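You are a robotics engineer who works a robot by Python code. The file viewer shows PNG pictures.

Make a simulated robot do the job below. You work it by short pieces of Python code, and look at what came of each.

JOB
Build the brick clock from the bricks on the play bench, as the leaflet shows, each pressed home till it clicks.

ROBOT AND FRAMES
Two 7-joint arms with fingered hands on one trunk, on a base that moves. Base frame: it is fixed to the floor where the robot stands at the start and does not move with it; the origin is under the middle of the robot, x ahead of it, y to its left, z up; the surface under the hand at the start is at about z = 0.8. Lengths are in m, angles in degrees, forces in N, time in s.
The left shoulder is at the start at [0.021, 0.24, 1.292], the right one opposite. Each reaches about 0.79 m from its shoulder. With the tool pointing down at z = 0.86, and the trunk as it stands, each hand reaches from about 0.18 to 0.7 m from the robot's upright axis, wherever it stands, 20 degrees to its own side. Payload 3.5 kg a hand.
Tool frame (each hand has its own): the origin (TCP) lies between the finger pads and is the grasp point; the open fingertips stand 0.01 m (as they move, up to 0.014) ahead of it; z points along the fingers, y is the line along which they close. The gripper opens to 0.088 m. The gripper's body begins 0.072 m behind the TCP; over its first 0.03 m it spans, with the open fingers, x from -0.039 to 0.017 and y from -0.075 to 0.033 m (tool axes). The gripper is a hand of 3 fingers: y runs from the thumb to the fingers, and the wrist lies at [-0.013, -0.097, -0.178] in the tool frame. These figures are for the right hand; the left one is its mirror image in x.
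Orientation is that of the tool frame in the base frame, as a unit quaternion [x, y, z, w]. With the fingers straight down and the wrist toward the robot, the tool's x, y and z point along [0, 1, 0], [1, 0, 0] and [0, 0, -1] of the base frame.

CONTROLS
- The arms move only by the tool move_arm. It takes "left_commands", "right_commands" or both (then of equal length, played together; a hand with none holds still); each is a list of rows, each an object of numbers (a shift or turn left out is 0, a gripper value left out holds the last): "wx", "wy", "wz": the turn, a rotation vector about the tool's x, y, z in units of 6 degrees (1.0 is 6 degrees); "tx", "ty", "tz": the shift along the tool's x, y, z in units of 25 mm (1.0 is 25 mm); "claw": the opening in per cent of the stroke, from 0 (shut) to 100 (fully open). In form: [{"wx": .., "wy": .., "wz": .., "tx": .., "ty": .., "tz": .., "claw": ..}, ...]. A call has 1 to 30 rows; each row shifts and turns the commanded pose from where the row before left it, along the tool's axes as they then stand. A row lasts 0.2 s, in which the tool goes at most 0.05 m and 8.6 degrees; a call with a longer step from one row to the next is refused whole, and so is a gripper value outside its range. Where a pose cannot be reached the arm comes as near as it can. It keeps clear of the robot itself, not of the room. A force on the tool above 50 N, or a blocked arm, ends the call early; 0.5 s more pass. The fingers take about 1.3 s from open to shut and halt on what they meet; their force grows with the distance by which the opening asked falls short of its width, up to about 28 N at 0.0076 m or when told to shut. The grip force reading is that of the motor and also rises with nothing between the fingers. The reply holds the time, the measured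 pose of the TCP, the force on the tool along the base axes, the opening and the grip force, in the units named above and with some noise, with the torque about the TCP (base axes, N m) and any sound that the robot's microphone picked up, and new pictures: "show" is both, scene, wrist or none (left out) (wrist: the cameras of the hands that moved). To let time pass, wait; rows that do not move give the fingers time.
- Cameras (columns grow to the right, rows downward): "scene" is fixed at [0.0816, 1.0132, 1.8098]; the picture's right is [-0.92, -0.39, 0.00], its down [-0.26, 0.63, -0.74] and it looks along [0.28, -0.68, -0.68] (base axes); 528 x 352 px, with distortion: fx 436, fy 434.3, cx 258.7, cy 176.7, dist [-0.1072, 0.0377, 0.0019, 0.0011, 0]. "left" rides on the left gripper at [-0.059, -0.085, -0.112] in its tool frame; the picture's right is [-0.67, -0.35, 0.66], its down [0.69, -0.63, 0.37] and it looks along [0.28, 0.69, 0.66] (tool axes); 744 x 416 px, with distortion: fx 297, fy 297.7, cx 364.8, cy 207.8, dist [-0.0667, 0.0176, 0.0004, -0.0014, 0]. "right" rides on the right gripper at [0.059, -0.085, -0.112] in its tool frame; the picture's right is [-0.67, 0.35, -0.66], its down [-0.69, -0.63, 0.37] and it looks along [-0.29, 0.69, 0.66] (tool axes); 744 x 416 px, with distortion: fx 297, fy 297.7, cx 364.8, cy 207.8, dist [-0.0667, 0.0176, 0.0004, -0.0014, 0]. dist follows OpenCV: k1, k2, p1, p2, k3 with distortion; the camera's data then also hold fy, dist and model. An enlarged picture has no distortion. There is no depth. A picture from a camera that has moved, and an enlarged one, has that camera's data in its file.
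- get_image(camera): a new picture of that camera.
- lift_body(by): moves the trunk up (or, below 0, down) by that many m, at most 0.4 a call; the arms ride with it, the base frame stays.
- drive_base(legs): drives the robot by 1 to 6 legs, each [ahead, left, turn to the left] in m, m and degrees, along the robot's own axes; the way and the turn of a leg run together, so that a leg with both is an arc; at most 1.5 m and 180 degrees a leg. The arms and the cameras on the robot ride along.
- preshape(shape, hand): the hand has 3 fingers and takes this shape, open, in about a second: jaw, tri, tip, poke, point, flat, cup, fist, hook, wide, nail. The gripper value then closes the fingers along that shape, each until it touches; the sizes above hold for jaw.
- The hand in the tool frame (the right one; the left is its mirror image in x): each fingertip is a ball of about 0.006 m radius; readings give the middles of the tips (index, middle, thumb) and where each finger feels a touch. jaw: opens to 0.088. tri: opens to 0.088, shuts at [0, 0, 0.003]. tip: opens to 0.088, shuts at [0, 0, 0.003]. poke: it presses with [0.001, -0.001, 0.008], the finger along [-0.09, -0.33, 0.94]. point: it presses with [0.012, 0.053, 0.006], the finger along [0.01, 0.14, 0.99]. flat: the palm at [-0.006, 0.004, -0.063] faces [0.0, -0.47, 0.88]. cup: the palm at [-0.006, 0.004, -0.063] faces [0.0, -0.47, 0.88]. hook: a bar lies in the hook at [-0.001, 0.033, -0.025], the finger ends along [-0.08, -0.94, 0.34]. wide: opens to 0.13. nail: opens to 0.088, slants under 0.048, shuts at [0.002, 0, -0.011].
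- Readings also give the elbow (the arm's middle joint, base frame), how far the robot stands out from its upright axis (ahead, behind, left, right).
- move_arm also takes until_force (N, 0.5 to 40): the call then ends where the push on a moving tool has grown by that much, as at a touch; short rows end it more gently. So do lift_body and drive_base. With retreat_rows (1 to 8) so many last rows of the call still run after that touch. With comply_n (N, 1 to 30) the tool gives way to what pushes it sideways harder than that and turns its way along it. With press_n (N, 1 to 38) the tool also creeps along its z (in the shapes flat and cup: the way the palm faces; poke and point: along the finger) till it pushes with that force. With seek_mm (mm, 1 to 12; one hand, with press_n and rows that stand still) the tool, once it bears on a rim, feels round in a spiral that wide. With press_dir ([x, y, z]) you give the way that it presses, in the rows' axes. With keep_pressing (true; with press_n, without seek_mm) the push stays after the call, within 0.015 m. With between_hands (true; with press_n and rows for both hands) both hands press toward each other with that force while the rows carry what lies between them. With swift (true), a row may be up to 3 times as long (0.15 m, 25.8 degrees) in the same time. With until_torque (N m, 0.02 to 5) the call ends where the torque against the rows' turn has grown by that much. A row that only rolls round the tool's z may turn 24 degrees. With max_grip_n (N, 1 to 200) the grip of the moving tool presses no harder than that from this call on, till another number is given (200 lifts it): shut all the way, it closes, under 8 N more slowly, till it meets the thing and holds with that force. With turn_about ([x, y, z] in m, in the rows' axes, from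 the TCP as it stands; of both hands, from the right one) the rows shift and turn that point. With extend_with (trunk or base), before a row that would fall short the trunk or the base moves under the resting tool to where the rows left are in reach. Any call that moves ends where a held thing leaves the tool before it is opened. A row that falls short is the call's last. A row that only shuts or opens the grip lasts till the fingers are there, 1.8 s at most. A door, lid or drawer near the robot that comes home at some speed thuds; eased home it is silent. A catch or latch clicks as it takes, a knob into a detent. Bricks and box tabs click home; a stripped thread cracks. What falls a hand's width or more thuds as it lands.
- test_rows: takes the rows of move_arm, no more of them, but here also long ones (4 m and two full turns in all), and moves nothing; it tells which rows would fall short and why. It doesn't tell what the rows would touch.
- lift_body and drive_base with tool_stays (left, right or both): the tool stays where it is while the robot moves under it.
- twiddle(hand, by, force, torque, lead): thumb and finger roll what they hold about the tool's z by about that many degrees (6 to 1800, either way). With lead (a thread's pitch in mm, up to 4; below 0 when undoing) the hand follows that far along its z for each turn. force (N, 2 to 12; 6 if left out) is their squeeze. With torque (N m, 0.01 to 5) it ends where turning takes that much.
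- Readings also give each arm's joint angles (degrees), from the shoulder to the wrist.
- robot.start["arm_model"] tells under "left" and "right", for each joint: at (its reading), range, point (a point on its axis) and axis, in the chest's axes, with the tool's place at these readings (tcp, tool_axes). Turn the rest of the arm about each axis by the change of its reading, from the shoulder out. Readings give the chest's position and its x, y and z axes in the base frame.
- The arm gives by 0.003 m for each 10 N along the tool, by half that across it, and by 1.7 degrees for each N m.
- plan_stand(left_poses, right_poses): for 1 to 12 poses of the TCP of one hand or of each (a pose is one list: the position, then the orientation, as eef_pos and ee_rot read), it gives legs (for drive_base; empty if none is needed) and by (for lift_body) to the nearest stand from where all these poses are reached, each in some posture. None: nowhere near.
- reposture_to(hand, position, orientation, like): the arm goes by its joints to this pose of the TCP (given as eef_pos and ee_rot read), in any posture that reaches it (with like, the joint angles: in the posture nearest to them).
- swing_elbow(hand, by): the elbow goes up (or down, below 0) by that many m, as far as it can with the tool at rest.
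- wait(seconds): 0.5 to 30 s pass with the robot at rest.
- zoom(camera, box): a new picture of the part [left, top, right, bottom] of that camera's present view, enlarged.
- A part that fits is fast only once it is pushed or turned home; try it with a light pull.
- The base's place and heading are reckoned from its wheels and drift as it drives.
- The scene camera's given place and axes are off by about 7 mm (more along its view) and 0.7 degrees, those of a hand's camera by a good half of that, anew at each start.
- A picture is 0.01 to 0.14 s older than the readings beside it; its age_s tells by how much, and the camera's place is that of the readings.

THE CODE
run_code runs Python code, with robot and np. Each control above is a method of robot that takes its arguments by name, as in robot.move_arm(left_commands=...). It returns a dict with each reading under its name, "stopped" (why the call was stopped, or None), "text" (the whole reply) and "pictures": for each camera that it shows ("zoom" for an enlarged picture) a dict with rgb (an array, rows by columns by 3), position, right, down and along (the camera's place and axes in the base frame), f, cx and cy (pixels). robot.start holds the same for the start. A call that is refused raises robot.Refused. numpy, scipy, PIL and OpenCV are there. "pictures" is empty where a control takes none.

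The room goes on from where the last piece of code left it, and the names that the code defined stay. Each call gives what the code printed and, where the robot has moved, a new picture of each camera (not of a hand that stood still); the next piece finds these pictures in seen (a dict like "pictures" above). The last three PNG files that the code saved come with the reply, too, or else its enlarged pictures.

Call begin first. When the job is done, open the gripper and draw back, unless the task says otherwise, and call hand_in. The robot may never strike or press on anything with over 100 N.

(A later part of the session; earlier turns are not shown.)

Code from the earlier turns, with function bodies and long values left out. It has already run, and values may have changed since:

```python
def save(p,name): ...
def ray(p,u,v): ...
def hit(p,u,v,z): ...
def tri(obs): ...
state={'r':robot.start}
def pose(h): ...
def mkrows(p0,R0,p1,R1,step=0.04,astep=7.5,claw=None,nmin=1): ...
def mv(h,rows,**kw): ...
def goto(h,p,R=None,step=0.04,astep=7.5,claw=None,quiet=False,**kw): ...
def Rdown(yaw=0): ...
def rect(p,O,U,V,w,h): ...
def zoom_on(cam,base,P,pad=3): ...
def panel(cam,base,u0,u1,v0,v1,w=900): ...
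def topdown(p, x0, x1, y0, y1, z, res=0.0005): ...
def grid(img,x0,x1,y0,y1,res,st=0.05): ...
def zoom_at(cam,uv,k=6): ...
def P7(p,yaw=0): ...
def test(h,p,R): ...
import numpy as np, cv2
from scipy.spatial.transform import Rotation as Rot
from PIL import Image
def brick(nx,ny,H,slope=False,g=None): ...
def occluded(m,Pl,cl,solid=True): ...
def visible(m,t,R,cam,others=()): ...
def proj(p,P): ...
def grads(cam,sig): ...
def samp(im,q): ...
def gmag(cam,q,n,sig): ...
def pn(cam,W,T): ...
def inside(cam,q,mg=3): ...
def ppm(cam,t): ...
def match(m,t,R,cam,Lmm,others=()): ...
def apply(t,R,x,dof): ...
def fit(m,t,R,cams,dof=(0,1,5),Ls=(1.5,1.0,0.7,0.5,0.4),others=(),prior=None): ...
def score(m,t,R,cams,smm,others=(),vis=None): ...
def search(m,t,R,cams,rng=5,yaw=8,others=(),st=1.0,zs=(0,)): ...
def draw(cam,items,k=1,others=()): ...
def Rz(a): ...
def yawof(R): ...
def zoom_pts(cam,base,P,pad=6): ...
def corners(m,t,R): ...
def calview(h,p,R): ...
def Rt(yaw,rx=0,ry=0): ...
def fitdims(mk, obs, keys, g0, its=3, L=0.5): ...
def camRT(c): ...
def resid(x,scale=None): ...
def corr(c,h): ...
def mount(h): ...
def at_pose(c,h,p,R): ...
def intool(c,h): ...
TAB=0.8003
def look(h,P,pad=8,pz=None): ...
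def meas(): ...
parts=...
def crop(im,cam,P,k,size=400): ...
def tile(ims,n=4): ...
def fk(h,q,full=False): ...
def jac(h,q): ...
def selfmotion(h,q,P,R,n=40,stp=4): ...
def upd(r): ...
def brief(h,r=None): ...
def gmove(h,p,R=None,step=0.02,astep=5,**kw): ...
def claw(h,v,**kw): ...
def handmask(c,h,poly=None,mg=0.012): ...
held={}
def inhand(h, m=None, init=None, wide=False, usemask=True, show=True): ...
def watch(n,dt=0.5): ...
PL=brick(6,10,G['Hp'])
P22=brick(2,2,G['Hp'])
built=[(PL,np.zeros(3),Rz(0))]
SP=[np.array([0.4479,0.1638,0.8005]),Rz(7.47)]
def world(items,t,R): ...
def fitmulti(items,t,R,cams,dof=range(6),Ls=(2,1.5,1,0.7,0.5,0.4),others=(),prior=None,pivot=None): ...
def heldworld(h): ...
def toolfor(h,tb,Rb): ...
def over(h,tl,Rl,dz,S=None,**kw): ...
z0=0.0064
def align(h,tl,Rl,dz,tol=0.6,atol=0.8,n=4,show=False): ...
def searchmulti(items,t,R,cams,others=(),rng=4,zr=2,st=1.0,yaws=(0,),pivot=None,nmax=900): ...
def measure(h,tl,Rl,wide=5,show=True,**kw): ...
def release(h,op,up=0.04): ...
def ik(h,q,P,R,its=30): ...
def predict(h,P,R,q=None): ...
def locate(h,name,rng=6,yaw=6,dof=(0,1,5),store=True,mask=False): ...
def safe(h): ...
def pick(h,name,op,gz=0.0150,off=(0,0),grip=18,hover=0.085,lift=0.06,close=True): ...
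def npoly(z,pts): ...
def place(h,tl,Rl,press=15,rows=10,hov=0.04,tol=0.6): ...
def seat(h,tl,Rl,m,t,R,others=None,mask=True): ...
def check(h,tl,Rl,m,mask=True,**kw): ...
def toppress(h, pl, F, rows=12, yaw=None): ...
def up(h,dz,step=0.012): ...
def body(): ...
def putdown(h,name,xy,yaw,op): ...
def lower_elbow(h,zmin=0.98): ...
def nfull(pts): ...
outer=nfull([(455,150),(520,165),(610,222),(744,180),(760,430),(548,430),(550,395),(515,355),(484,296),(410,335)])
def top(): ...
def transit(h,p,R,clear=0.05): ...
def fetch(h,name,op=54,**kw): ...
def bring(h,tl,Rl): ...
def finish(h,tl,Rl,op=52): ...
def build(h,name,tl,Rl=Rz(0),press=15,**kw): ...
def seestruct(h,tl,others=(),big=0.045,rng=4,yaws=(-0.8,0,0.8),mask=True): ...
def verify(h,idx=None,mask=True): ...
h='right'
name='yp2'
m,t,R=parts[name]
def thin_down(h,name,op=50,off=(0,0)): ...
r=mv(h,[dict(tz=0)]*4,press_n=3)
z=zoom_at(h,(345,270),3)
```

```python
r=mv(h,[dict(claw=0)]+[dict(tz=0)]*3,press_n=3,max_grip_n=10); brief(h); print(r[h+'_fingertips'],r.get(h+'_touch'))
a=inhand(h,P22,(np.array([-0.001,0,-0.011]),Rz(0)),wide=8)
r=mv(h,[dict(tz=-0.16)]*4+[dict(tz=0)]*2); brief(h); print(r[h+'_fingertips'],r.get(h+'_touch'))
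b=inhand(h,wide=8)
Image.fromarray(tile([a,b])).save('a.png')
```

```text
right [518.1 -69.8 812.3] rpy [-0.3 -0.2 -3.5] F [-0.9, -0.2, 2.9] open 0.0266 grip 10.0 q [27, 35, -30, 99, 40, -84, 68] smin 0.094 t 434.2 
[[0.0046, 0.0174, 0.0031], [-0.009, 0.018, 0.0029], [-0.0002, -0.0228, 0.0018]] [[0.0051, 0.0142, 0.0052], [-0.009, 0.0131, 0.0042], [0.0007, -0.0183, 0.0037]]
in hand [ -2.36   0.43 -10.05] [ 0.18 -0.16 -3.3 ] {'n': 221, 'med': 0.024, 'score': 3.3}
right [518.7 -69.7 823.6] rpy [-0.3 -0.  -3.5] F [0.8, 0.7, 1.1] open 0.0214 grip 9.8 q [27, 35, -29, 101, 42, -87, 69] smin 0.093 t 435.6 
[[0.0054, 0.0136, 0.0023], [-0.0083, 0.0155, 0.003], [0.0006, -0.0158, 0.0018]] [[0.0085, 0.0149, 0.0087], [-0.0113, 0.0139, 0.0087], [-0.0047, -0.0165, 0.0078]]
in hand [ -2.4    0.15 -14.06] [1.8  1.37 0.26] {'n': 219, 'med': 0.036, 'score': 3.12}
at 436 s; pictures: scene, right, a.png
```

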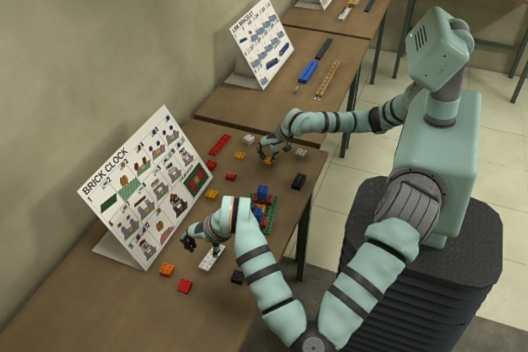

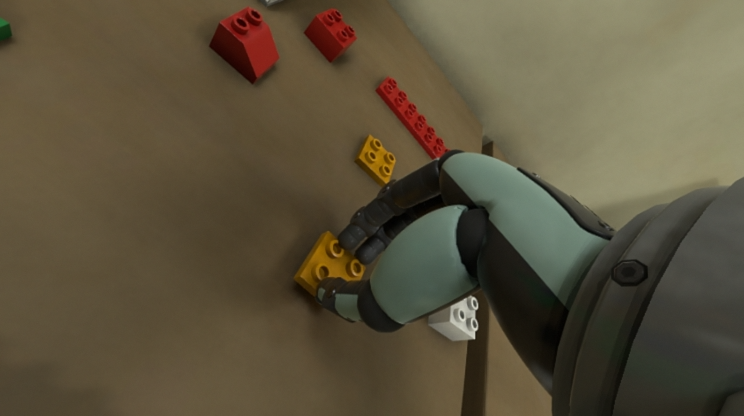

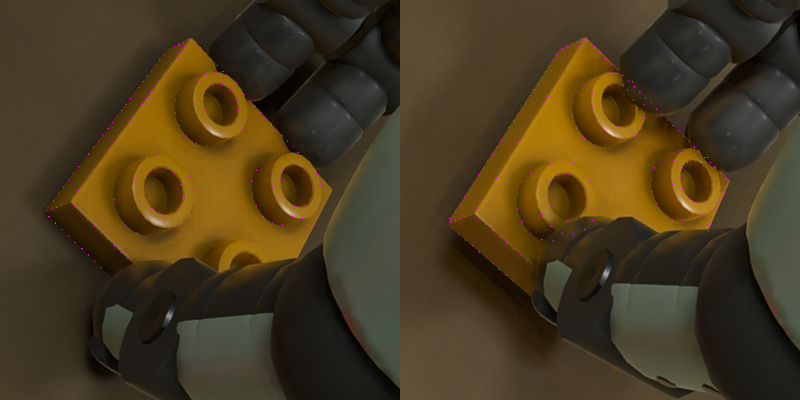

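```python
watch(5); print(state['r'][h+'_fingertips'],state['r'].get(h+'_touch'))
z=zoom_at(h,(335,270),5); save(z,'a.png')
```

```text
[ -2.35   0.2  -14.04] [2.2 1.3 0.4] 10.4 0.0214
[ -2.34   0.21 -14.05] [2.2 1.4 0.4] 10.0 0.0214
[ -2.33   0.21 -14.06] [2.2 1.3 0.4] 9.7 0.0214
[ -2.34   0.21 -14.06] [2.2 1.4 0.4] 9.9 0.0214
[ -2.34   0.21 -14.06] [2.2 1.4 0.4] 9.9 0.0214
[[0.0054, 0.0136, 0.0023], [-0.0083, 0.0155, 0.003], [0.0006, -0.0158, 0.0018]] [[0.0082, 0.0143, 0.0094], [-0.0124, 0.014, 0.0092], [-0.0036, -0.0168, 0.0083]]
at 438 s; pictures: scene, a.png
```

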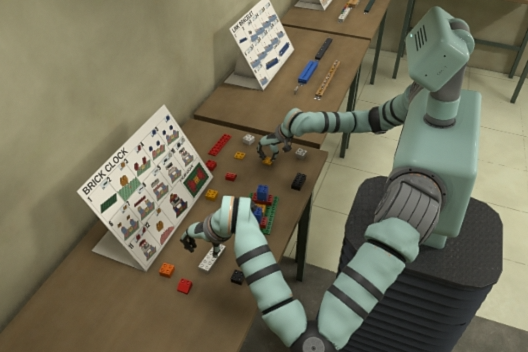

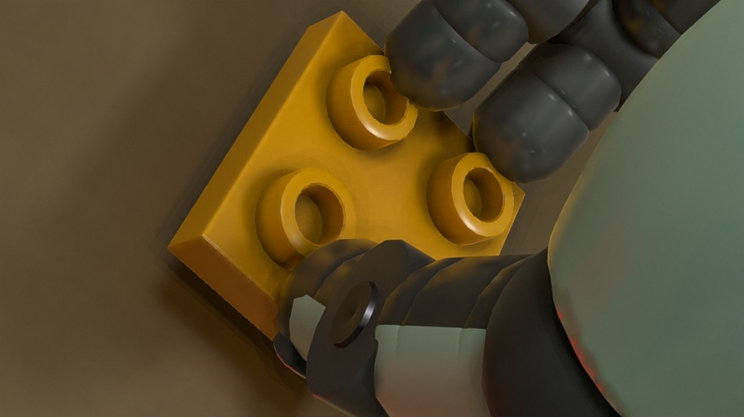

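```python
p,R=pose(h)
gmove(h,p+[0,0.04,0.003],R,step=0.02); inhand(h,wide=5)
gmove(h,p+[0,0.08,0.012],R,step=0.02); inhand(h,wide=5)
gmove(h,p+[0,0.08,0.002],R,step=0.02); a=inhand(h,wide=5)
Image.fromarray(a).save('a.png')
```

```text
right [518.4 -29.2 828.8] rpy [-0.4  0.1 -3.5] F [0.3, 0.5, 0.7] open 0.0214 grip 9.9 q [29, 30, -31, 101, 40, -92, 72] smin 0.094 t 439.1 
in hand [ -2.33   0.24 -14.06] [2.32 1.44 0.43] {'n': 220, 'med': 0.033, 'score': 3.12}
   >> stopped in row 2 (right hand): the held thing left the tool; the commanded pose is now the measured one
right [517.    4.7 832.7] rpy [-0.3 -0.  -3.4] F [-0.1, -0.6, 0.3] open 0.0078 grip 0.3 q [31, 25, -32, 100, 38, -96, 75] smin 0.095 t 440.2 stopped in row 2 (right hand): the held thing left the tool; the commanded pose is now the measured one
in hand [ -4.47  -3.53 -11.24] [ -1.46  -0.53 -11.53] {'n': 82, 'med': 0.068, 'score': 1.38}
right [521.3   8.7 825.4] rpy [-0.3 -0.  -3.4] F [0.4, -0.5, 0.2] open 0.0001 grip 10.1 q [32, 24, -33, 98, 37, -95, 75] smin 0.096 t 441.0 
in hand [-2.21 -6.84 -6.91] [-1.03 -2.88 -5.53] {'n': 91, 'med': 0.05, 'score': 1.25}
at 441 s; pictures: scene, right, a.png
```

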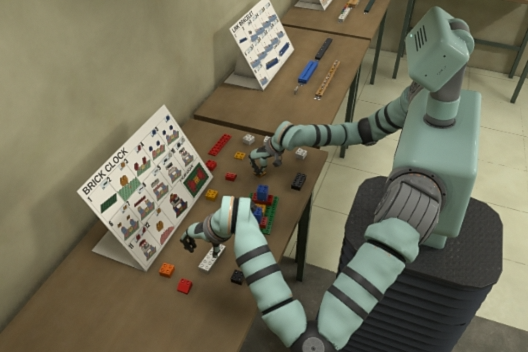

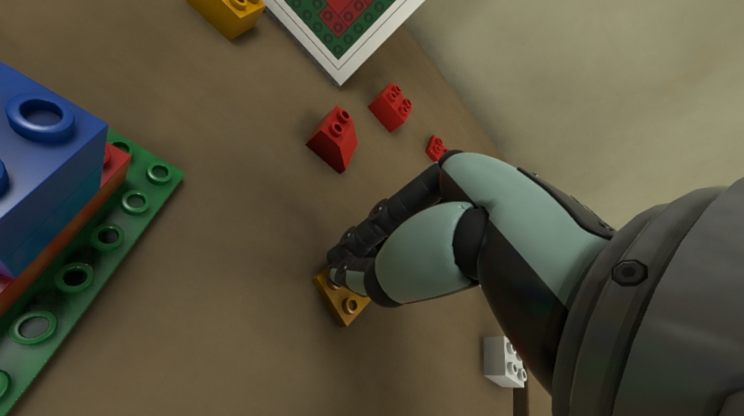

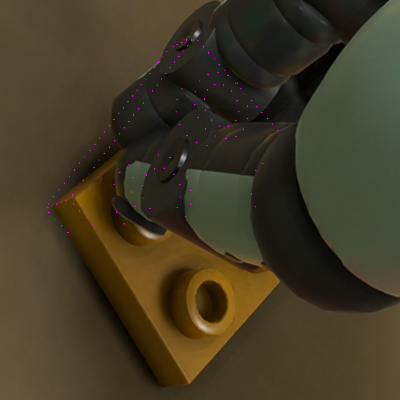

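```python
up(h,0.085)
r=upd(robot.preshape(shape='nail',hand='right')); brief(h); print(r[h+'_fingertips'])
ims=[]
for cl in (60,50,40,33):
    r=claw(h,cl); print(cl,r[h+'_opening'],r[h+'_fingertips']); ims.append(zoom_at(h,(365,270),2.5)['rgb'])
claw(h,50)
Image.fromarray(tile(ims,2)).save('a.png')
z=robot.zoom(camera='scene',box=[215,105,305,165])['pictures']['zoom']; save(z,'b.png')
```

```text
right [521.4  10.5 911.4] rpy [-0.2 -0.1 -3.4] F [0.6, -0.5, 0.1] open 0.0001 grip 10.2 q [36, 22, -25, 107, 49, -115, 79] smin 0.085 t 443.8 
right [521.3  10.4 911.1] rpy [-0.3 -0.  -3.4] F [0.2, -0.3, 0.0] open 0.0803 grip 0.0 q [36, 22, -25, 107, 49, -115, 79] smin 0.085 t 444.7 
[[0.0007, 0.0464, 0.0034], [-0.0067, -0.005, -0.0367], [0.0002, -0.0459, 0.0017]]
60 0.0544 [[-0.0008, 0.0291, -0.0071], [-0.0072, -0.0029, -0.0403], [0.0006, -0.0298, -0.0064]]
50 0.0409 [[0.0013, 0.0251, -0.0107], [-0.0072, -0.0029, -0.0403], [0.0005, -0.0281, -0.0102]]
40 0.0342 [[0.0003, 0.0235, -0.0107], [-0.0067, -0.003, -0.0389], [0.0011, -0.0237, -0.0114]]
33 0.0295 [[0.0015, 0.0196, -0.0112], [-0.0067, -0.003, -0.0389], [0.0012, -0.0211, -0.0119]]
at 450 s; pictures: scene, right, a.png, b.png
```

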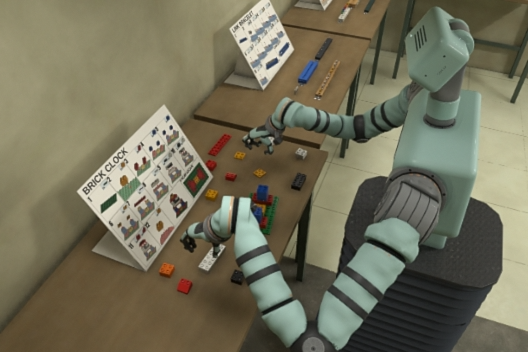

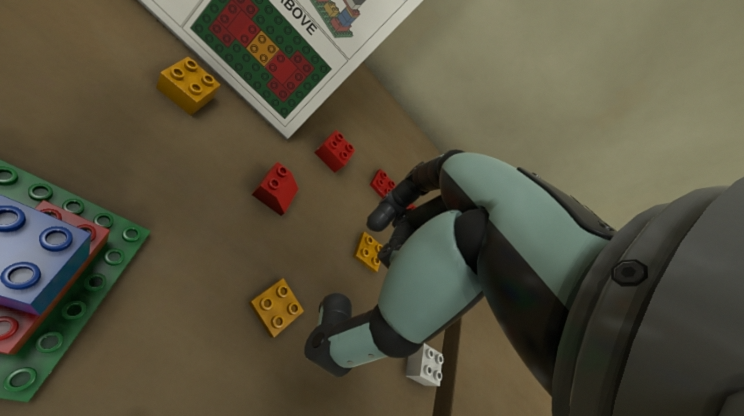

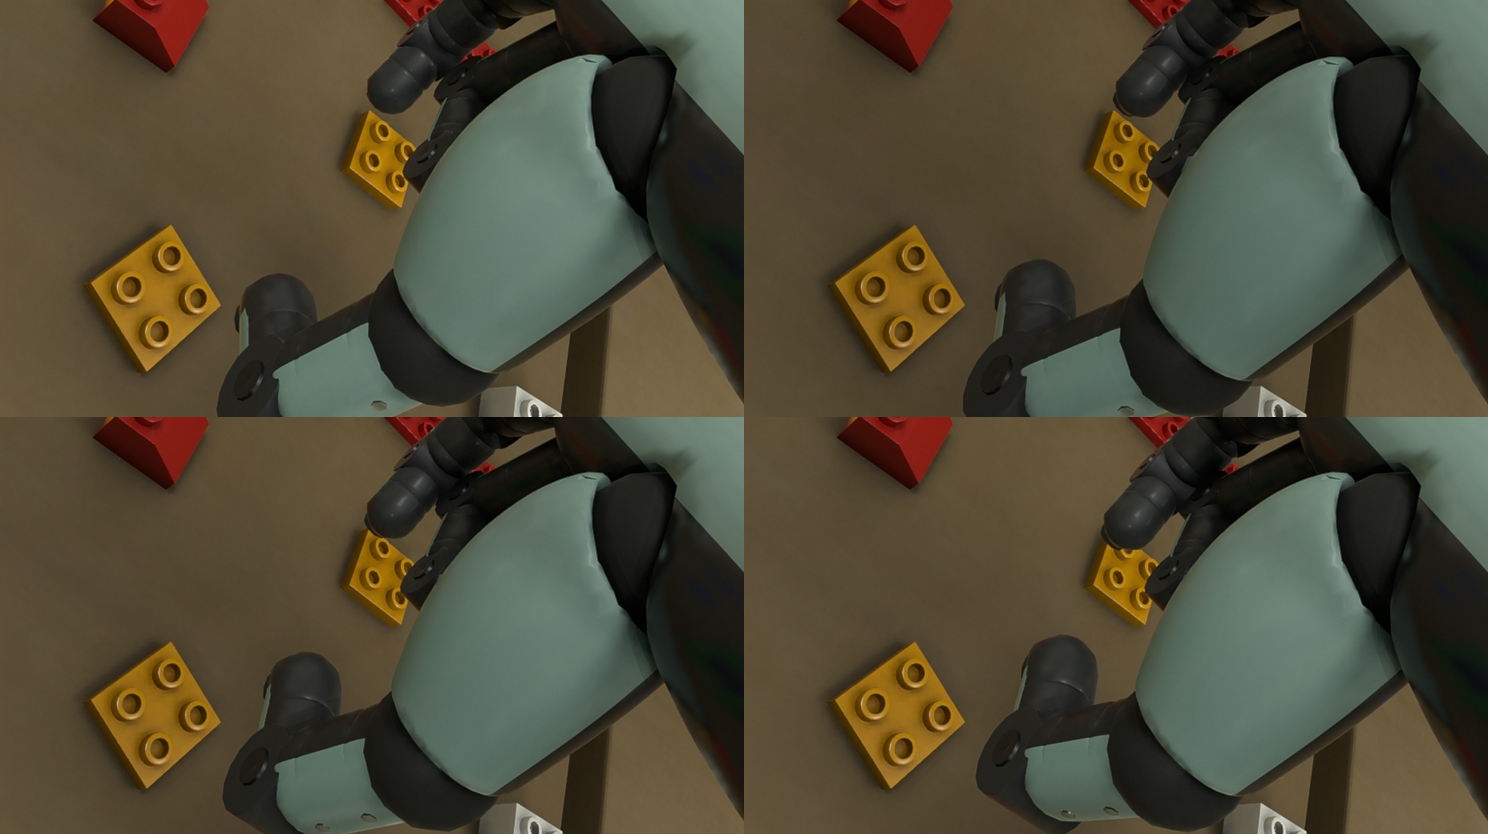

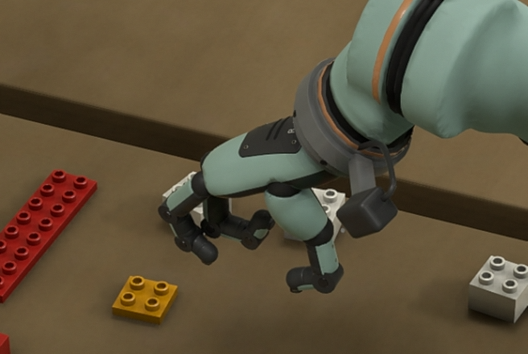

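```python
c=at_pose(seen['right'],h,*pose(h))
A=[hit(c,*uv,TAB+0.006) for uv in [(283,279),(303,311),(273,337),(252,302)]]; d=A[0]-A[3]+A[1]-A[2]
parts['yp2']=[P22,np.r_[np.mean(A,0)[:2],TAB],Rz(np.degrees(np.arctan2(d[1],d[0])))]
locate(h,'yp2',rng=4,yaw=6)
def nail_down(h,name,op=52,off=(0.0015,-0.001)):
    m,t,R=parts[name]; o=np.array([off[0],off[1],0])
    claw(h,op)
    gmove(h,t+R.apply(o)+[0,0,0.07],Rdown(yawof(R)),step=0.012); safe(h)
    im,c,t,R=locate(h,name,rng=4,yaw=4,dof=(0,1,2,5))
    gmove(h,t+R.apply(o)+[0,0,0.025],Rdown(yawof(R)),step=0.006); safe(h)
    im,c,t,R=locate(h,name,rng=2,yaw=2,dof=(0,1,2,5))
    r=gmove(h,t+R.apply(o)+[0,0,0.003],Rdown(yawof(R)),step=0.004,until_force=3)
    if not r['stopped']: r=mv(h,[dict(tz=0.04)]*12,until_force=2); brief(h)
    print(r[h+'_fingertips'],r.get(h+'_touch'))
    if not r['stopped']: raise RuntimeError('no touch')
    return im
im=nail_down(h,'yp2')
z=zoom_at(h,(360,270),3); save(z,'a.png')
```

```text
yp2 [523.6  -6.7 800.3] [  0.    0.  -22.1] {'n': 308, 'med': 0.036, 'score': 3.28}
right [523.9  -9.6 870.6] rpy [ -0.    0.2 -21.9] F [0.7, 0.3, -0.4] open 0.0451 grip 0.0 q [33, 18, -25, 101, 38, -117, 93] smin 0.095 t 451.7 
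yp2 [523.3  -7.5 800.2] [  0.     0.   -22.01] {'n': 313, 'med': 0.028, 'score': 3.29}
right [524.   -9.2 825.2] rpy [ -0.1   0.1 -22.4] F [-0.3, -0.4, -0.4] open 0.0451 grip 0.0 q [32, 19, -30, 95, 32, -107, 94] smin 0.101 t 453.6 
yp2 [522.7  -7.3 800.9] [  0.     0.   -22.13] {'n': 282, 'med': 0.031, 'score': 2.83}
right [524.7  -9.6 804.8] rpy [  0.2  -0.1 -21.9] F [-0.3, 0.6, 0.4] open 0.0451 grip 0.0 q [31, 20, -32, 93, 30, -102, 93] smin 0.103 t 455.2 
   >> stopped in row 9 (right hand): the force on the tool changed by as much as was asked; the commanded pose now lies on the row's line, as far along as the tool got
right [524.6  -9.4 796.4] rpy [  0.2  -0.1 -21.9] F [0.0, -0.2, 0.5] open 0.0451 grip 0.0 q [31, 20, -33, 92, 29, -100, 93] smin 0.104 t 457.6 stopped in row 9 (right hand): the force on the tool changed by as much as was asked; the commanded pose now lies on the row's line, as far along as the tool got
[[0.0003, 0.0288, -0.0109], [-0.0072, -0.0026, -0.0386], [-0.0005, -0.0288, -0.0106]] [[0.0029, 0.0273, -0.0032], None, [-0.0034, -0.0255, -0.004]]
at 458 s; pictures: scene, right, a.png
```

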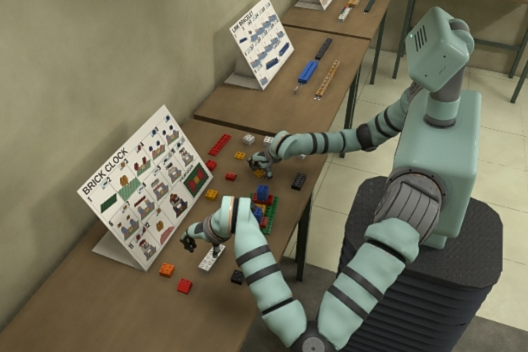

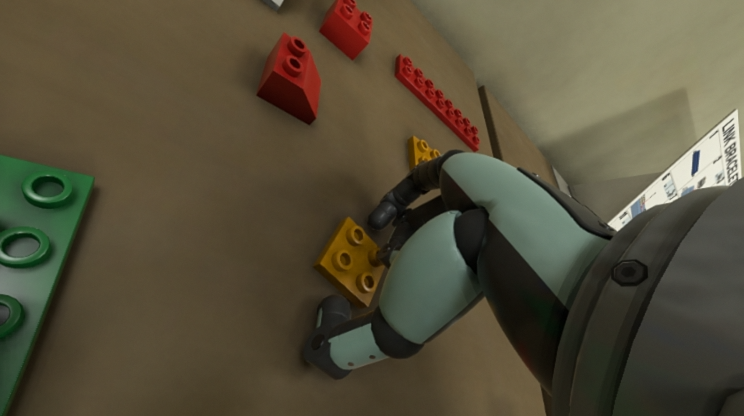

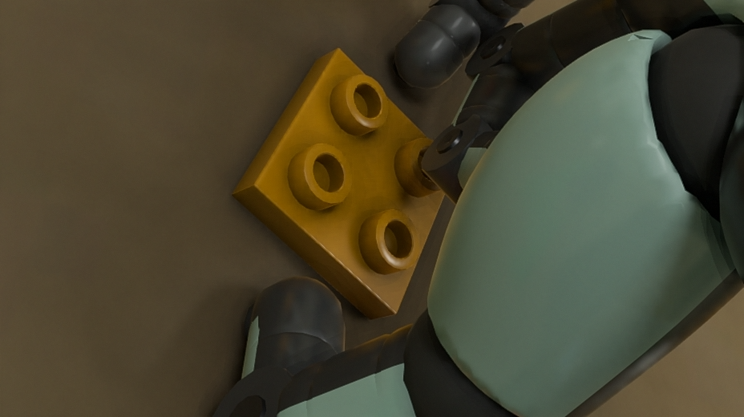

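```python
mv(h,[dict(tz=0)]*3,press_n=3)
r=mv(h,[dict(claw=0)]+[dict(tz=0)]*4,press_n=3,max_grip_n=5); brief(h); print(r[h+'_fingertips'],r.get(h+'_touch'))
za=zoom_at(h,(360,270),3)
r=mv(h,[dict(tz=-0.16)]*3+[dict(tz=0)]*2); brief(h); print(r[h+'_fingertips'],r.get(h+'_touch'))
z=zoom_at(h,(360,270),3); Image.fromarray(tile([za['rgb'],z['rgb']])).save('a.png')
```

```text
right [524.2  -8.3 795.3] rpy [  0.1  -0.2 -21.9] F [-0.3, -0.1, 2.9] open 0.0274 grip 5.2 q [31, 20, -33, 92, 29, -100, 93] smin 0.104 t 459.9 
[[0.0021, 0.0182, -0.0109], [-0.0067, -0.0037, -0.0434], [0.001, -0.0225, -0.0119]] [[0.002, 0.0151, -0.0104], None, [0.0005, -0.0163, -0.0096]]
right [523.8  -8.5 807. ] rpy [  0.2  -0.1 -21.9] F [0.6, 0.3, -1.1] open 0.0256 grip 5.6 q [31, 20, -32, 93, 30, -102, 93] smin 0.103 t 461.1 
[[0.0006, 0.0176, -0.0098], [-0.0071, -0.0027, -0.048], [0.0016, -0.0209, -0.0114]] [[-0.0022, 0.0154, -0.0065], None, [-0.0018, -0.0174, -0.0048]]
at 461 s; pictures: scene, right, a.png
```

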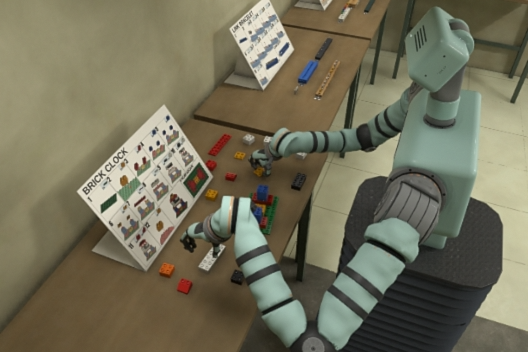

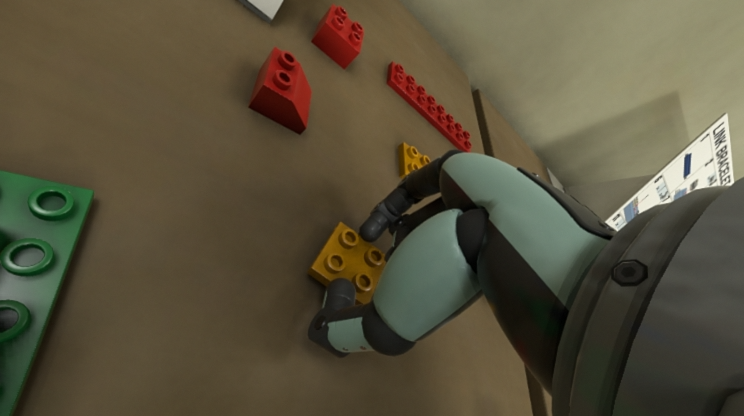

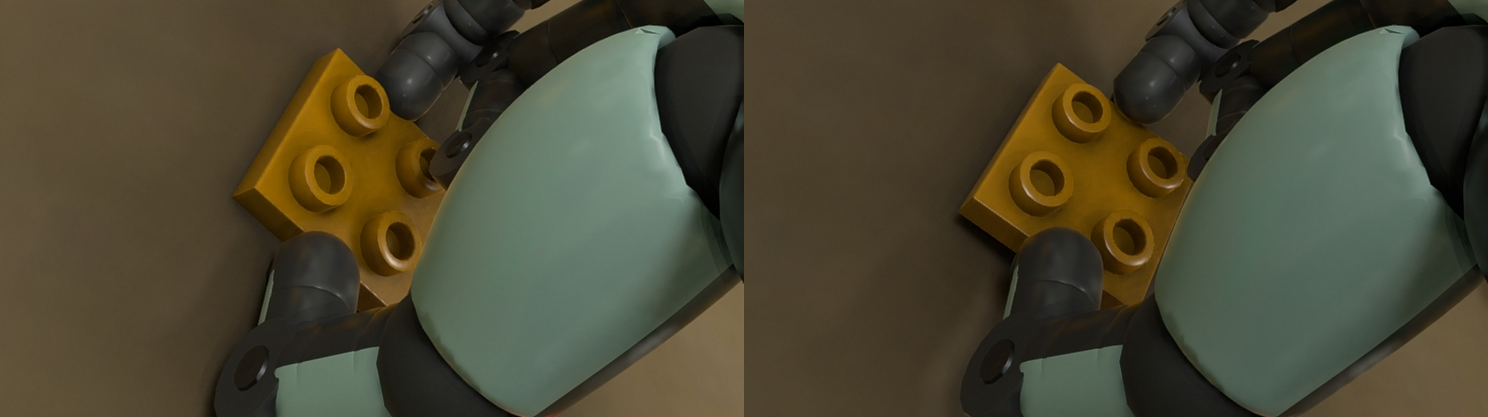

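```python
THN=np.concatenate([npoly(z,[(215,417),(222,360),(258,325),(272,255),(290,232),(320,226),(350,245),(360,275),(360,306),(410,298),(420,250),(445,185),(452,150),(465,105),(520,50)]),outer,nfull([(385,357),(340,358),(310,342)])])
THUMB=THN
c=handmask(at_pose(za,h,np.zeros(3),Rdown(0)),h); t,R=search(P22,np.array([0,0,0.005]),Rz(0),[c],rng=4,yaw=6,zs=(-2,0,2)); t,R,info=fit(P22,t,R,[c],dof=range(6),Ls=(2,1.5,1,.7,.5,.4)); print(t*1e3,R.as_euler('xyz',degrees=True),info)
def inhand_multi(h,m,t0,rxs=(-20,-10,0,10,20)):
    c=handmask(look(h,corners(m,t0,Rz(0)),14,pz=(np.zeros(3),Rdown(0))),h); best=None
    for rx in rxs:
        t,R=search(m,t0,Rot.from_euler('x',rx,degrees=True),[c],rng=4,yaw=6,zs=(-4,-2,0,2)); t,R,info=fit(m,t,R,[c],dof=range(6),Ls=(2,1.5,1,.7,.5,.4))
        if best is None or info['score']>best[2]['score']: best=(t,R,info)
    t,R,info=best; held[h]=[m,t,R]; print('in hand',(t*1e3).round(2),R.as_euler('xyz',degrees=True).round(2),info)
    return crop(draw(c,[(m,t,R)],2),c,corners(m,t,R),2)
Image.fromarray(inhand_multi(h,P22,np.array([0,0,0.002]))).save('a.png')
```

```text
[-1.7365  1.2834  4.8729] [-0.3795  0.0056  0.1353] {'n': 214, 'med': 0.033, 'score': 3.15}
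in hand [-1.6   0.19  1.12] [-12.78   0.42  -0.41] {'n': 236, 'med': 0.031, 'score': 3.32}
at 461 s; pictures: a.png
```

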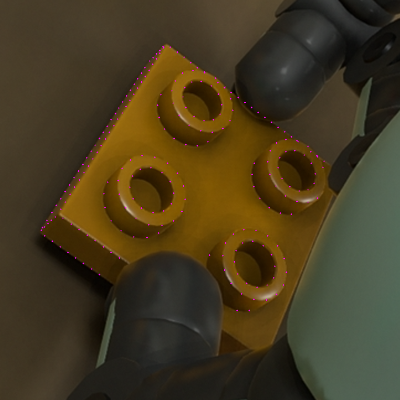

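```python
def setdown_thin(h,name,op=52):
    r=mv(h,[dict(tz=0.06)]*14,until_force=1.5); brief(h)
    inhand_multi(h,held[h][0],held[h][1],rxs=(-10,0,10)); hw=heldworld(h)
    claw(h,op); parts[name]=[hw[0],np.r_[hw[1][:2],TAB],Rz(yawof(hw[2]))]
    p,R=pose(h); gmove(h,p+[0,0,0.02],R,step=0.005,quiet=True)
setdown_thin(h,'yp2')
nail_down(h,'yp2',off=(0.001,-0.001))
mv(h,[dict(tz=0)]*3,press_n=5)
r=mv(h,[dict(claw=0)]+[dict(tz=0)]*4,press_n=5,max_grip_n=16); brief(h); print(r[h+'_fingertips'],r.get(h+'_touch'))
a=inhand_multi(h,P22,np.array([0,0,0.005]),rxs=(-10,0,10))
r=mv(h,[dict(tz=-0.32)]*2+[dict(tz=0)]*2); brief(h); print(r[h+'_fingertips'],r.get(h+'_touch'))
b=inhand_multi(h,P22,np.array([0,0,0.004]))
Image.fromarray(tile([a,b])).save('a.png')
```

```text
>> stopped in row 7 (right hand): the force on the tool changed by as much as was asked; the commanded pose now lies on the row's line, as far along as the tool got
right [524.9  -9.3 799.6] rpy [  0.2  -0.1 -21.9] F [0.7, 0.9, 0.7] open 0.0257 grip 4.9 q [31, 20, -32, 92, 29, -100, 92] smin 0.104 t 463.0 stopped in row 7 (right hand): the force on the tool changed by as much as was asked; the commanded pose now lies on the row's line, as far along as the tool got
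in hand [-1.49  1.09  1.02] [-0.48  0.2  -0.36] {'n': 237, 'med': 0.029, 'score': 3.23}
right [524.7  -8.5 869.5] rpy [ -0.3   0.  -22.3] F [-0.5, 0.5, 0.8] open 0.0487 grip 0.1 q [33, 17, -25, 100, 37, -118, 93] smin 0.096 t 467.6 
yp2 [522.6  -7.5 799.4] [  0.     0.   -22.17] {'n': 314, 'med': 0.03, 'score': 3.3}
right [523.1  -8.5 825.1] rpy [ -0.1  -0.1 -22.4] F [-0.6, 0.1, 0.3] open 0.0487 grip 0.0 q [31, 18, -29, 96, 31, -107, 92] smin 0.102 t 469.4 
yp2 [522.1  -7.6 799.9] [  0.     0.   -22.14] {'n': 292, 'med': 0.026, 'score': 2.89}
right [522.8  -8.7 802.8] rpy [  0.2   0.3 -21.9] F [0.2, -0.6, 0.1] open 0.0487 grip 0.1 q [31, 20, -32, 93, 30, -102, 92] smin 0.103 t 471.1 
   >> stopped in row 9 (right hand): the force on the tool changed by as much as was asked; the commanded pose now lies on the row's line, as far along as the tool got
right [523.4  -9.  796.9] rpy [  0.2   0.3 -21.9] F [0.5, -0.6, -0.2] open 0.0445 grip 0.0 q [30, 20, -32, 92, 29, -100, 92] smin 0.104 t 473.5 stopped in row 9 (right hand): the force on the tool changed by as much as was asked; the commanded pose now lies on the row's line, as far along as the tool got
[[-0.0006, 0.0288, -0.0103], [-0.0062, -0.0031, -0.0393], [-0.0009, -0.0283, -0.0111]] None
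right [523.3 -10.1 794.5] rpy [  0.2   0.1 -21.9] F [-1.1, -0.1, 5.3] open 0.0271 grip 16.6 q [30, 20, -32, 92, 29, -100, 92] smin 0.104 t 475.7 
[[0.0022, 0.0159, -0.0108], [-0.0072, -0.0033, -0.041], [0.0003, -0.0227, -0.011]] [[0.0006, 0.0119, -0.0066], None, [-0.0014, -0.0205, -0.0087]]
in hand [-4.7   1.63  5.1 ] [-0.62 -0.35  1.34] {'n': 211, 'med': 0.029, 'score': 3.16}
right [523.1  -8.5 809.3] rpy [  0.3   0.4 -22. ] F [0.7, -0.6, 0.4] open 0.0246 grip 16.2 q [30, 19, -31, 94, 30, -103, 92] smin 0.103 t 476.9 
[[0.002, 0.0175, -0.0094], [-0.0071, -0.0035, -0.0483], [0.0005, -0.0218, -0.0098]] [[-0.0011, 0.0139, -0.0073], None, [0.0004, -0.018, -0.007]]
in hand [-3.01  2.01  4.13] [-2.73 -0.76 -0.81] {'n': 226, 'med': 0.026, 'score': 3.18}
at 477 s; pictures: scene, a.png
```

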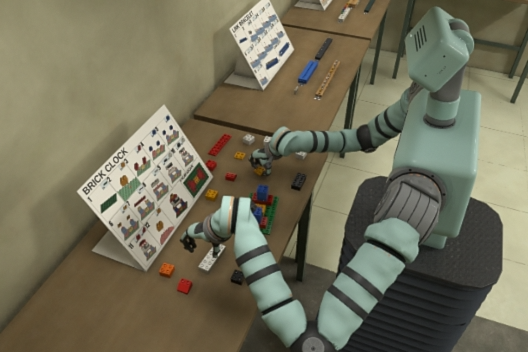

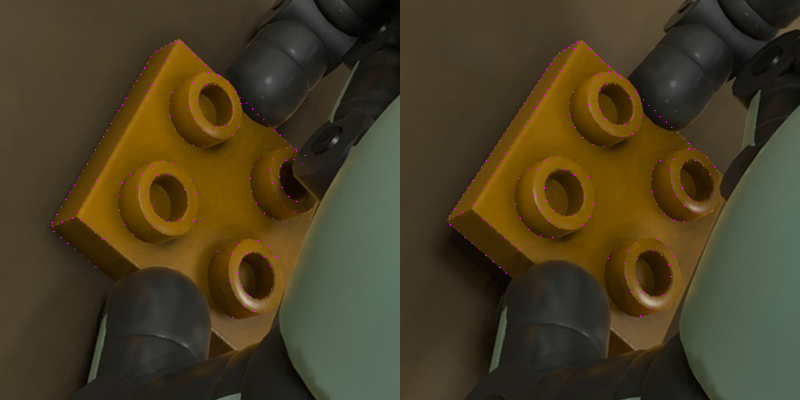

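```python
p,R=pose(h)
for d in ([0,-0.04,0.0],[0,0.0,0.008],[0,-0.03,-0.002],[0,0.01,0.0]):
    r=gmove(h,p+d,R,step=0.02,quiet=True)
    if r['stopped']: break
    a=inhand(h,wide=4)
gmove(h,p+[0,0.01,0.0],Rdown(10),astep=5); a=inhand(h,wide=4); print(state['r'].get(h+'_touch'))
Image.fromarray(a).save('a.png')
```

```text
in hand [-2.94  1.94  3.96] [-3.86 -1.03 -0.67] {'n': 232, 'med': 0.025, 'score': 3.18}
in hand [-2.92  1.8   3.6 ] [-5.12 -1.82 -0.53] {'n': 234, 'med': 0.03, 'score': 3.21}
in hand [-3.    1.48  3.63] [-5.62 -1.84  0.81] {'n': 229, 'med': 0.028, 'score': 3.23}
in hand [-2.84  0.51  2.53] [-9.05 -4.28  3.63] {'n': 224, 'med': 0.031, 'score': 3.27}
right [523.2  -0.  808.1] rpy [-0.2 -0.3  9.9] F [-0.6, 0.0, 0.2] open 0.0242 grip 16.3 q [33, 32, -38, 96, 42, -79, 61] smin 0.094 t 482.5 
in hand [-2.8   0.59  2.32] [-10.55  -4.75   3.28] {'n': 225, 'med': 0.032, 'score': 3.25}
[[-0.0023, 0.0129, -0.0055], None, [-0.0025, -0.0179, -0.0048]]
at 482 s; pictures: scene, right, a.png
```

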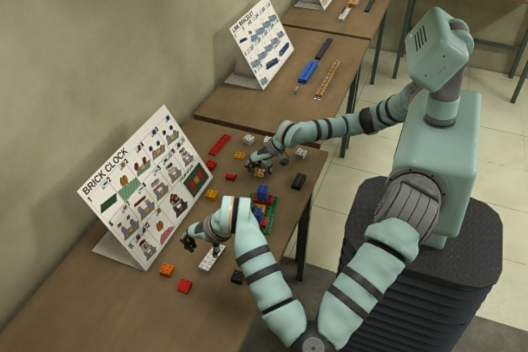

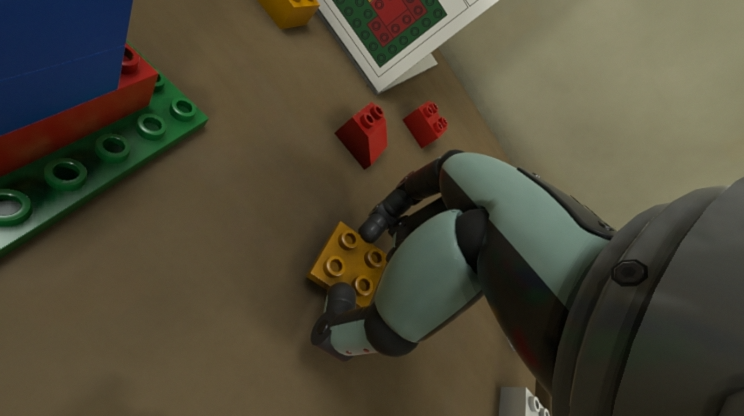

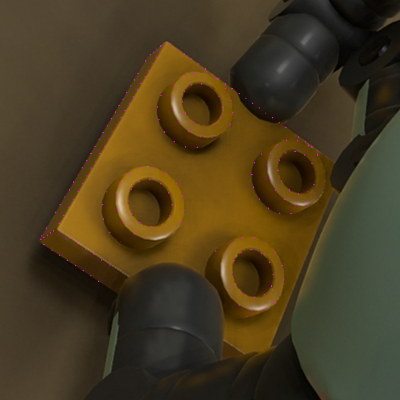

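```python
p,R=pose(h); p=p+[0,0,0.002]
for d in ([0,-0.04,0.0],[0,0.0,0.004],[0,-0.03,0.0],[0,0.01,0.0],[0,-0.03,0.003],[0,0.0,0.0],[0,-0.03,0.003],[0,0.0,0.0]):
    r=gmove(h,p+d,R,step=0.02,quiet=True)
    if r['stopped']: break
    a=inhand(h,wide=4); print('   ',r[h+'_fingertips'][0],r[h+'_fingertips'][2],r.get(h+'_touch'))
Image.fromarray(a).save('a.png')
```

```text
in hand [-2.77  0.56  2.24] [-10.8   -4.78   3.24] {'n': 222, 'med': 0.03, 'score': 3.24}
    [0.002, 0.0175, -0.0094] [0.0, -0.0225, -0.0106] [[-0.0014, 0.0138, -0.0059], None, [-0.0024, -0.0182, -0.0051]]
in hand [-2.78  0.53  2.18] [-11.6   -4.88   3.27] {'n': 225, 'med': 0.027, 'score': 3.24}
    [0.002, 0.0175, -0.0094] [0.0, -0.0225, -0.0106] [[-0.0017, 0.0133, -0.006], None, [-0.0033, -0.0176, -0.005]]
in hand [-2.55  0.98  2.17] [-11.72  -4.82   1.64] {'n': 226, 'med': 0.031, 'score': 3.25}
    [0.002, 0.0175, -0.0094] [0.0, -0.0225, -0.0106] [[-0.0007, 0.014, -0.0063], None, [-0.0018, -0.0183, -0.0041]]
in hand [-2.55  0.99  2.15] [-12.06  -4.85   1.61] {'n': 228, 'med': 0.03, 'score': 3.26}
    [0.002, 0.0175, -0.0094] [0.0, -0.0225, -0.0106] [[-0.0003, 0.0145, -0.0059], None, [-0.0017, -0.0182, -0.0037]]
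in hand [-2.56  0.97  2.1 ] [-12.36  -4.74   1.55] {'n': 229, 'med': 0.03, 'score': 3.27}
    [0.002, 0.0175, -0.0094] [0.0, -0.0225, -0.0106] [[-0.0011, 0.0139, -0.0057], None, [-0.0016, -0.0177, -0.0032]]
in hand [-2.55  0.94  2.09] [-12.72  -4.8    1.59] {'n': 230, 'med': 0.034, 'score': 3.24}
    [0.002, 0.0175, -0.0094] [0.0, -0.0225, -0.0106] [[-0.0016, 0.0136, -0.0057], None, [-0.0021, -0.0172, -0.0043]]
in hand [-2.6   0.93  2.11] [-12.95  -4.71   1.55] {'n': 230, 'med': 0.032, 'score': 3.26}
    [0.002, 0.0175, -0.0094] [0.0, -0.0225, -0.0106] [[-0.0008, 0.0142, -0.006], None, [-0.0026, -0.0176, -0.0044]]
in hand [-2.55  0.91  2.03] [-13.12  -4.75   1.57] {'n': 233, 'med': 0.032, 'score': 3.27}
    [0.002, 0.0175, -0.0094] [0.0, -0.0225, -0.0106] [[-0.0011, 0.0138, -0.0058], None, [-0.0025, -0.0182, -0.0043]]
at 490 s; pictures: scene, a.png
```

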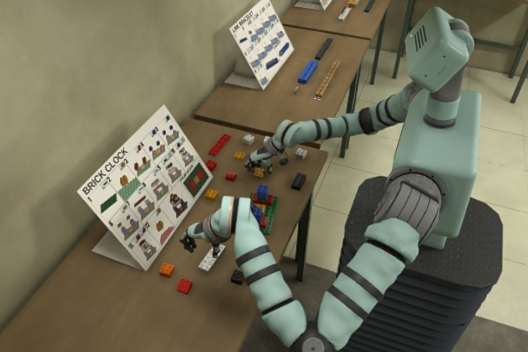

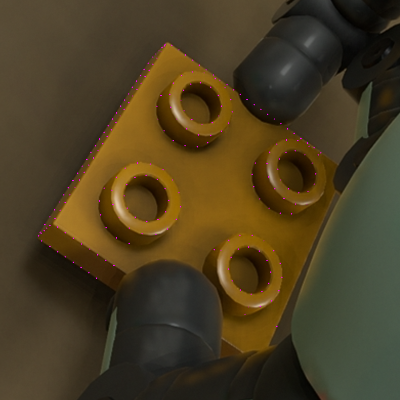

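```python
tl,Rl=np.array([0,-0.048,z0+0.0576]),Rz(0)
def chk(r):
    if r['stopped']: raise RuntimeError(r['stopped'])
p,R=pose(h)
pT,RT=toolfor(h,SP[1].apply(tl+np.array([0,0,0.025]))+SP[0],SP[1]*Rl)
chk(gmove(h,[p[0],p[1]+0.01,pT[2]+0.003],RT,step=0.014,astep=3)); inhand(h,wide=4)
chk(over(h,tl,Rl,0.025,step=0.016)); safe(h)
M=measure(h,tl,Rl)
chk(over(h,tl,Rl,0.009,S=(M['t'],M['R']),step=0.005))
M=align(h,tl,Rl,0.0075,atol=1.2,n=3)
Image.fromarray(M['im2']).save('a.png')
```

```text
right [524.5  10.6 889.1] rpy [13.3  4.8 10.5] F [-0.1, 0.1, -0.3] open 0.024 grip 16.2 q [38, 36, -30, 100, 67, -87, 64] smin 0.092 t 491.2 
in hand [-1.93  0.02  0.5 ] [-21.42  -1.05   0.82] {'n': 202, 'med': 0.027, 'score': 3.21}
right [462.3 116.3 889.6] rpy [21.7  1.5 10.9] F [-0.4, -1.9, -0.9] open 0.024 grip 16.2 q [33, 27, -36, 111, 55, -87, 77] smin 0.085 t 493.4 
in hand [-2.13  0.    0.66] [-23.07  -0.94   0.5 ] {'n': 207, 'med': 0.026, 'score': 3.22}
struct [451.4 163.7 800.7] [-0.16  0.01 11.19] {'n': 5132, 'med': 0.079}
  OFFSET [-0.65 -1.1  25.43] [-1.23  0.39 -0.14]
right [460.9 117.1 871.9] rpy [22.7  1.3 10.9] F [0.4, 0.2, 0.1] open 0.024 grip 16.1 q [32, 26, -36, 109, 52, -83, 75] smin 0.086 t 494.6 
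  OFFSET [-0.75  0.26  8.13] [-0.75  0.38 -0.11]
  OFFSET [ 0.12 -0.36  7.66] [ 0.05 -0.17 -0.13]
at 495 s; pictures: scene, right, a.png
```

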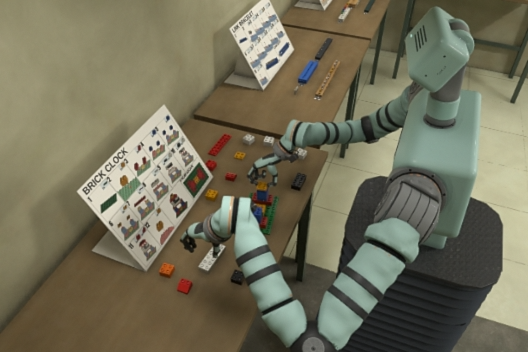

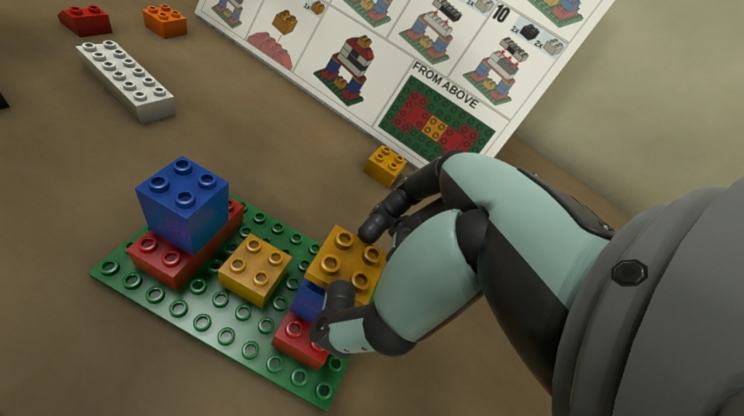

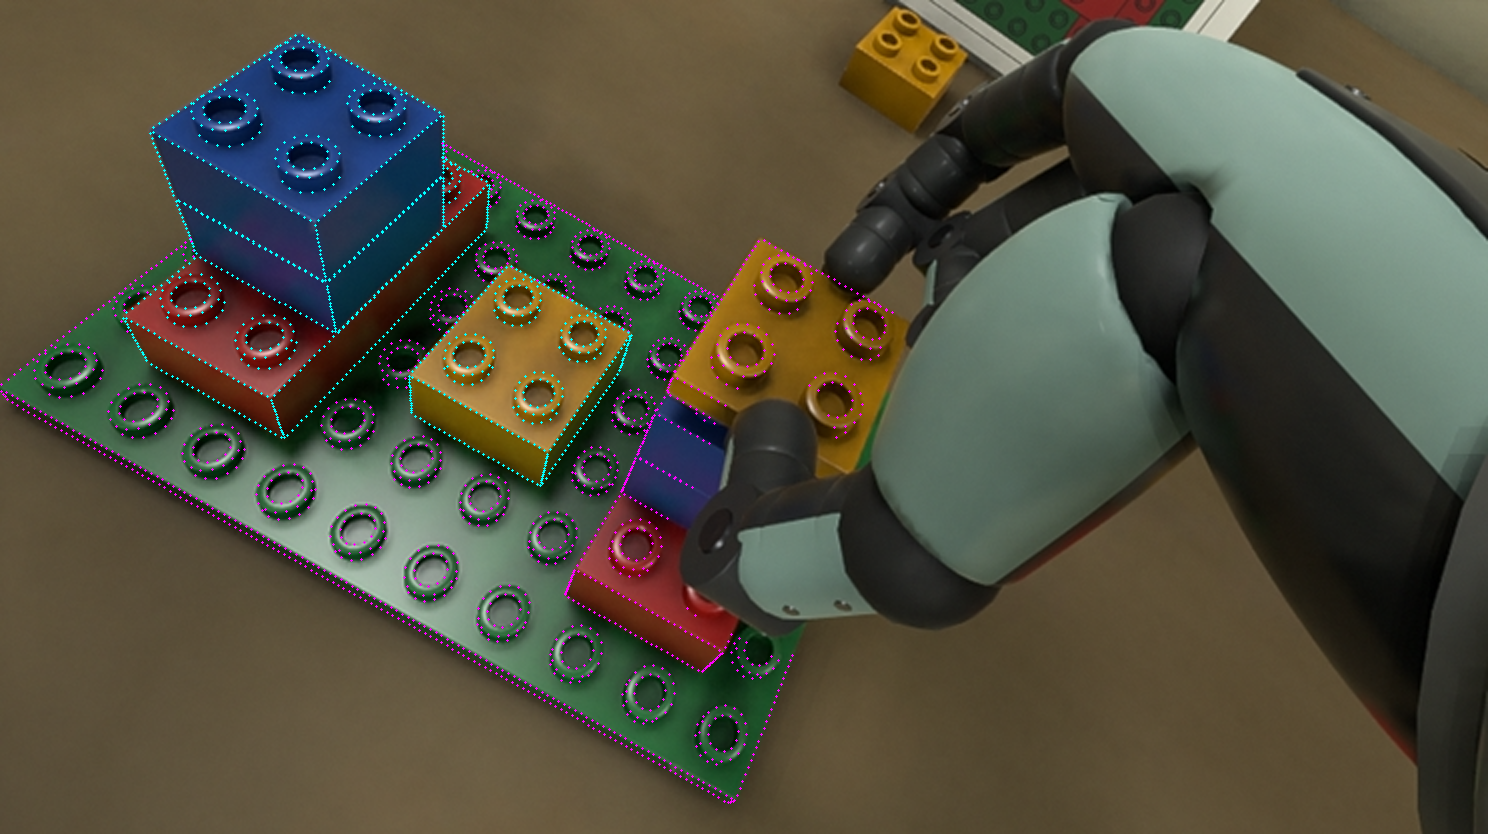

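```python
def touchdown(h,d=0.009,F=2.5):
    p,R=pose(h); v=R.inv().apply([0,0,-0.001])/0.025
    return mv(h,[dict(tx=float(v[0]),ty=float(v[1]),tz=float(v[2]))]*int(d*1000),until_force=F)
def pressdown(h,F,rows=6,**kw):
    p,R=pose(h); v=R.inv().apply([0,0,-1.0])
    r=mv(h,[dict(tz=0)]*rows,press_n=F,press_dir=[float(x) for x in v],**kw); brief(h); return r
SP[0]=np.array([M['t'][0],M['t'][1],SP[0][2]]);SP[1]=Rz(yawof(M['R']))
r=touchdown(h); M=measure(h,tl,Rl)
if np.linalg.norm(M['e'][:2])<0.0012:
    r=pressdown(h,5,4); M=measure(h,tl,Rl)
Image.fromarray(M['im2']).save('a.png')
```

```text
>> stopped in row 7 (right hand): the force on the tool changed by as much as was asked; the commanded pose now lies on the row's line, as far along as the tool got
in hand [-2.17 -0.17  0.83] [-23.28  -0.6    1.07] {'n': 208, 'med': 0.024, 'score': 3.23}
struct [452.2 162.  799.9] [-0.08 -0.08 11.38] {'n': 4968, 'med': 0.077}
  OFFSET [-0.21 -0.01  3.54] [ 0.48 -0.17  0.2 ]
right [463.4 115.9 866.4] rpy [23.7  0.7 10.8] F [0.4, -0.6, 5.9] open 0.0242 grip 16.3 q [31, 26, -36, 108, 51, -80, 73] smin 0.086 t 497.9 
in hand [-2.08 -0.15  0.98] [-23.07  -0.42   1.07] {'n': 206, 'med': 0.023, 'score': 3.22}
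struct [452.2 162.  799.8] [-0.11 -0.01 11.39] {'n': 4964, 'med': 0.075}
  OFFSET [-0.14 -0.03  3.36] [ 0.71 -0.09  0.25]
at 498 s; pictures: scene, right, a.png
```

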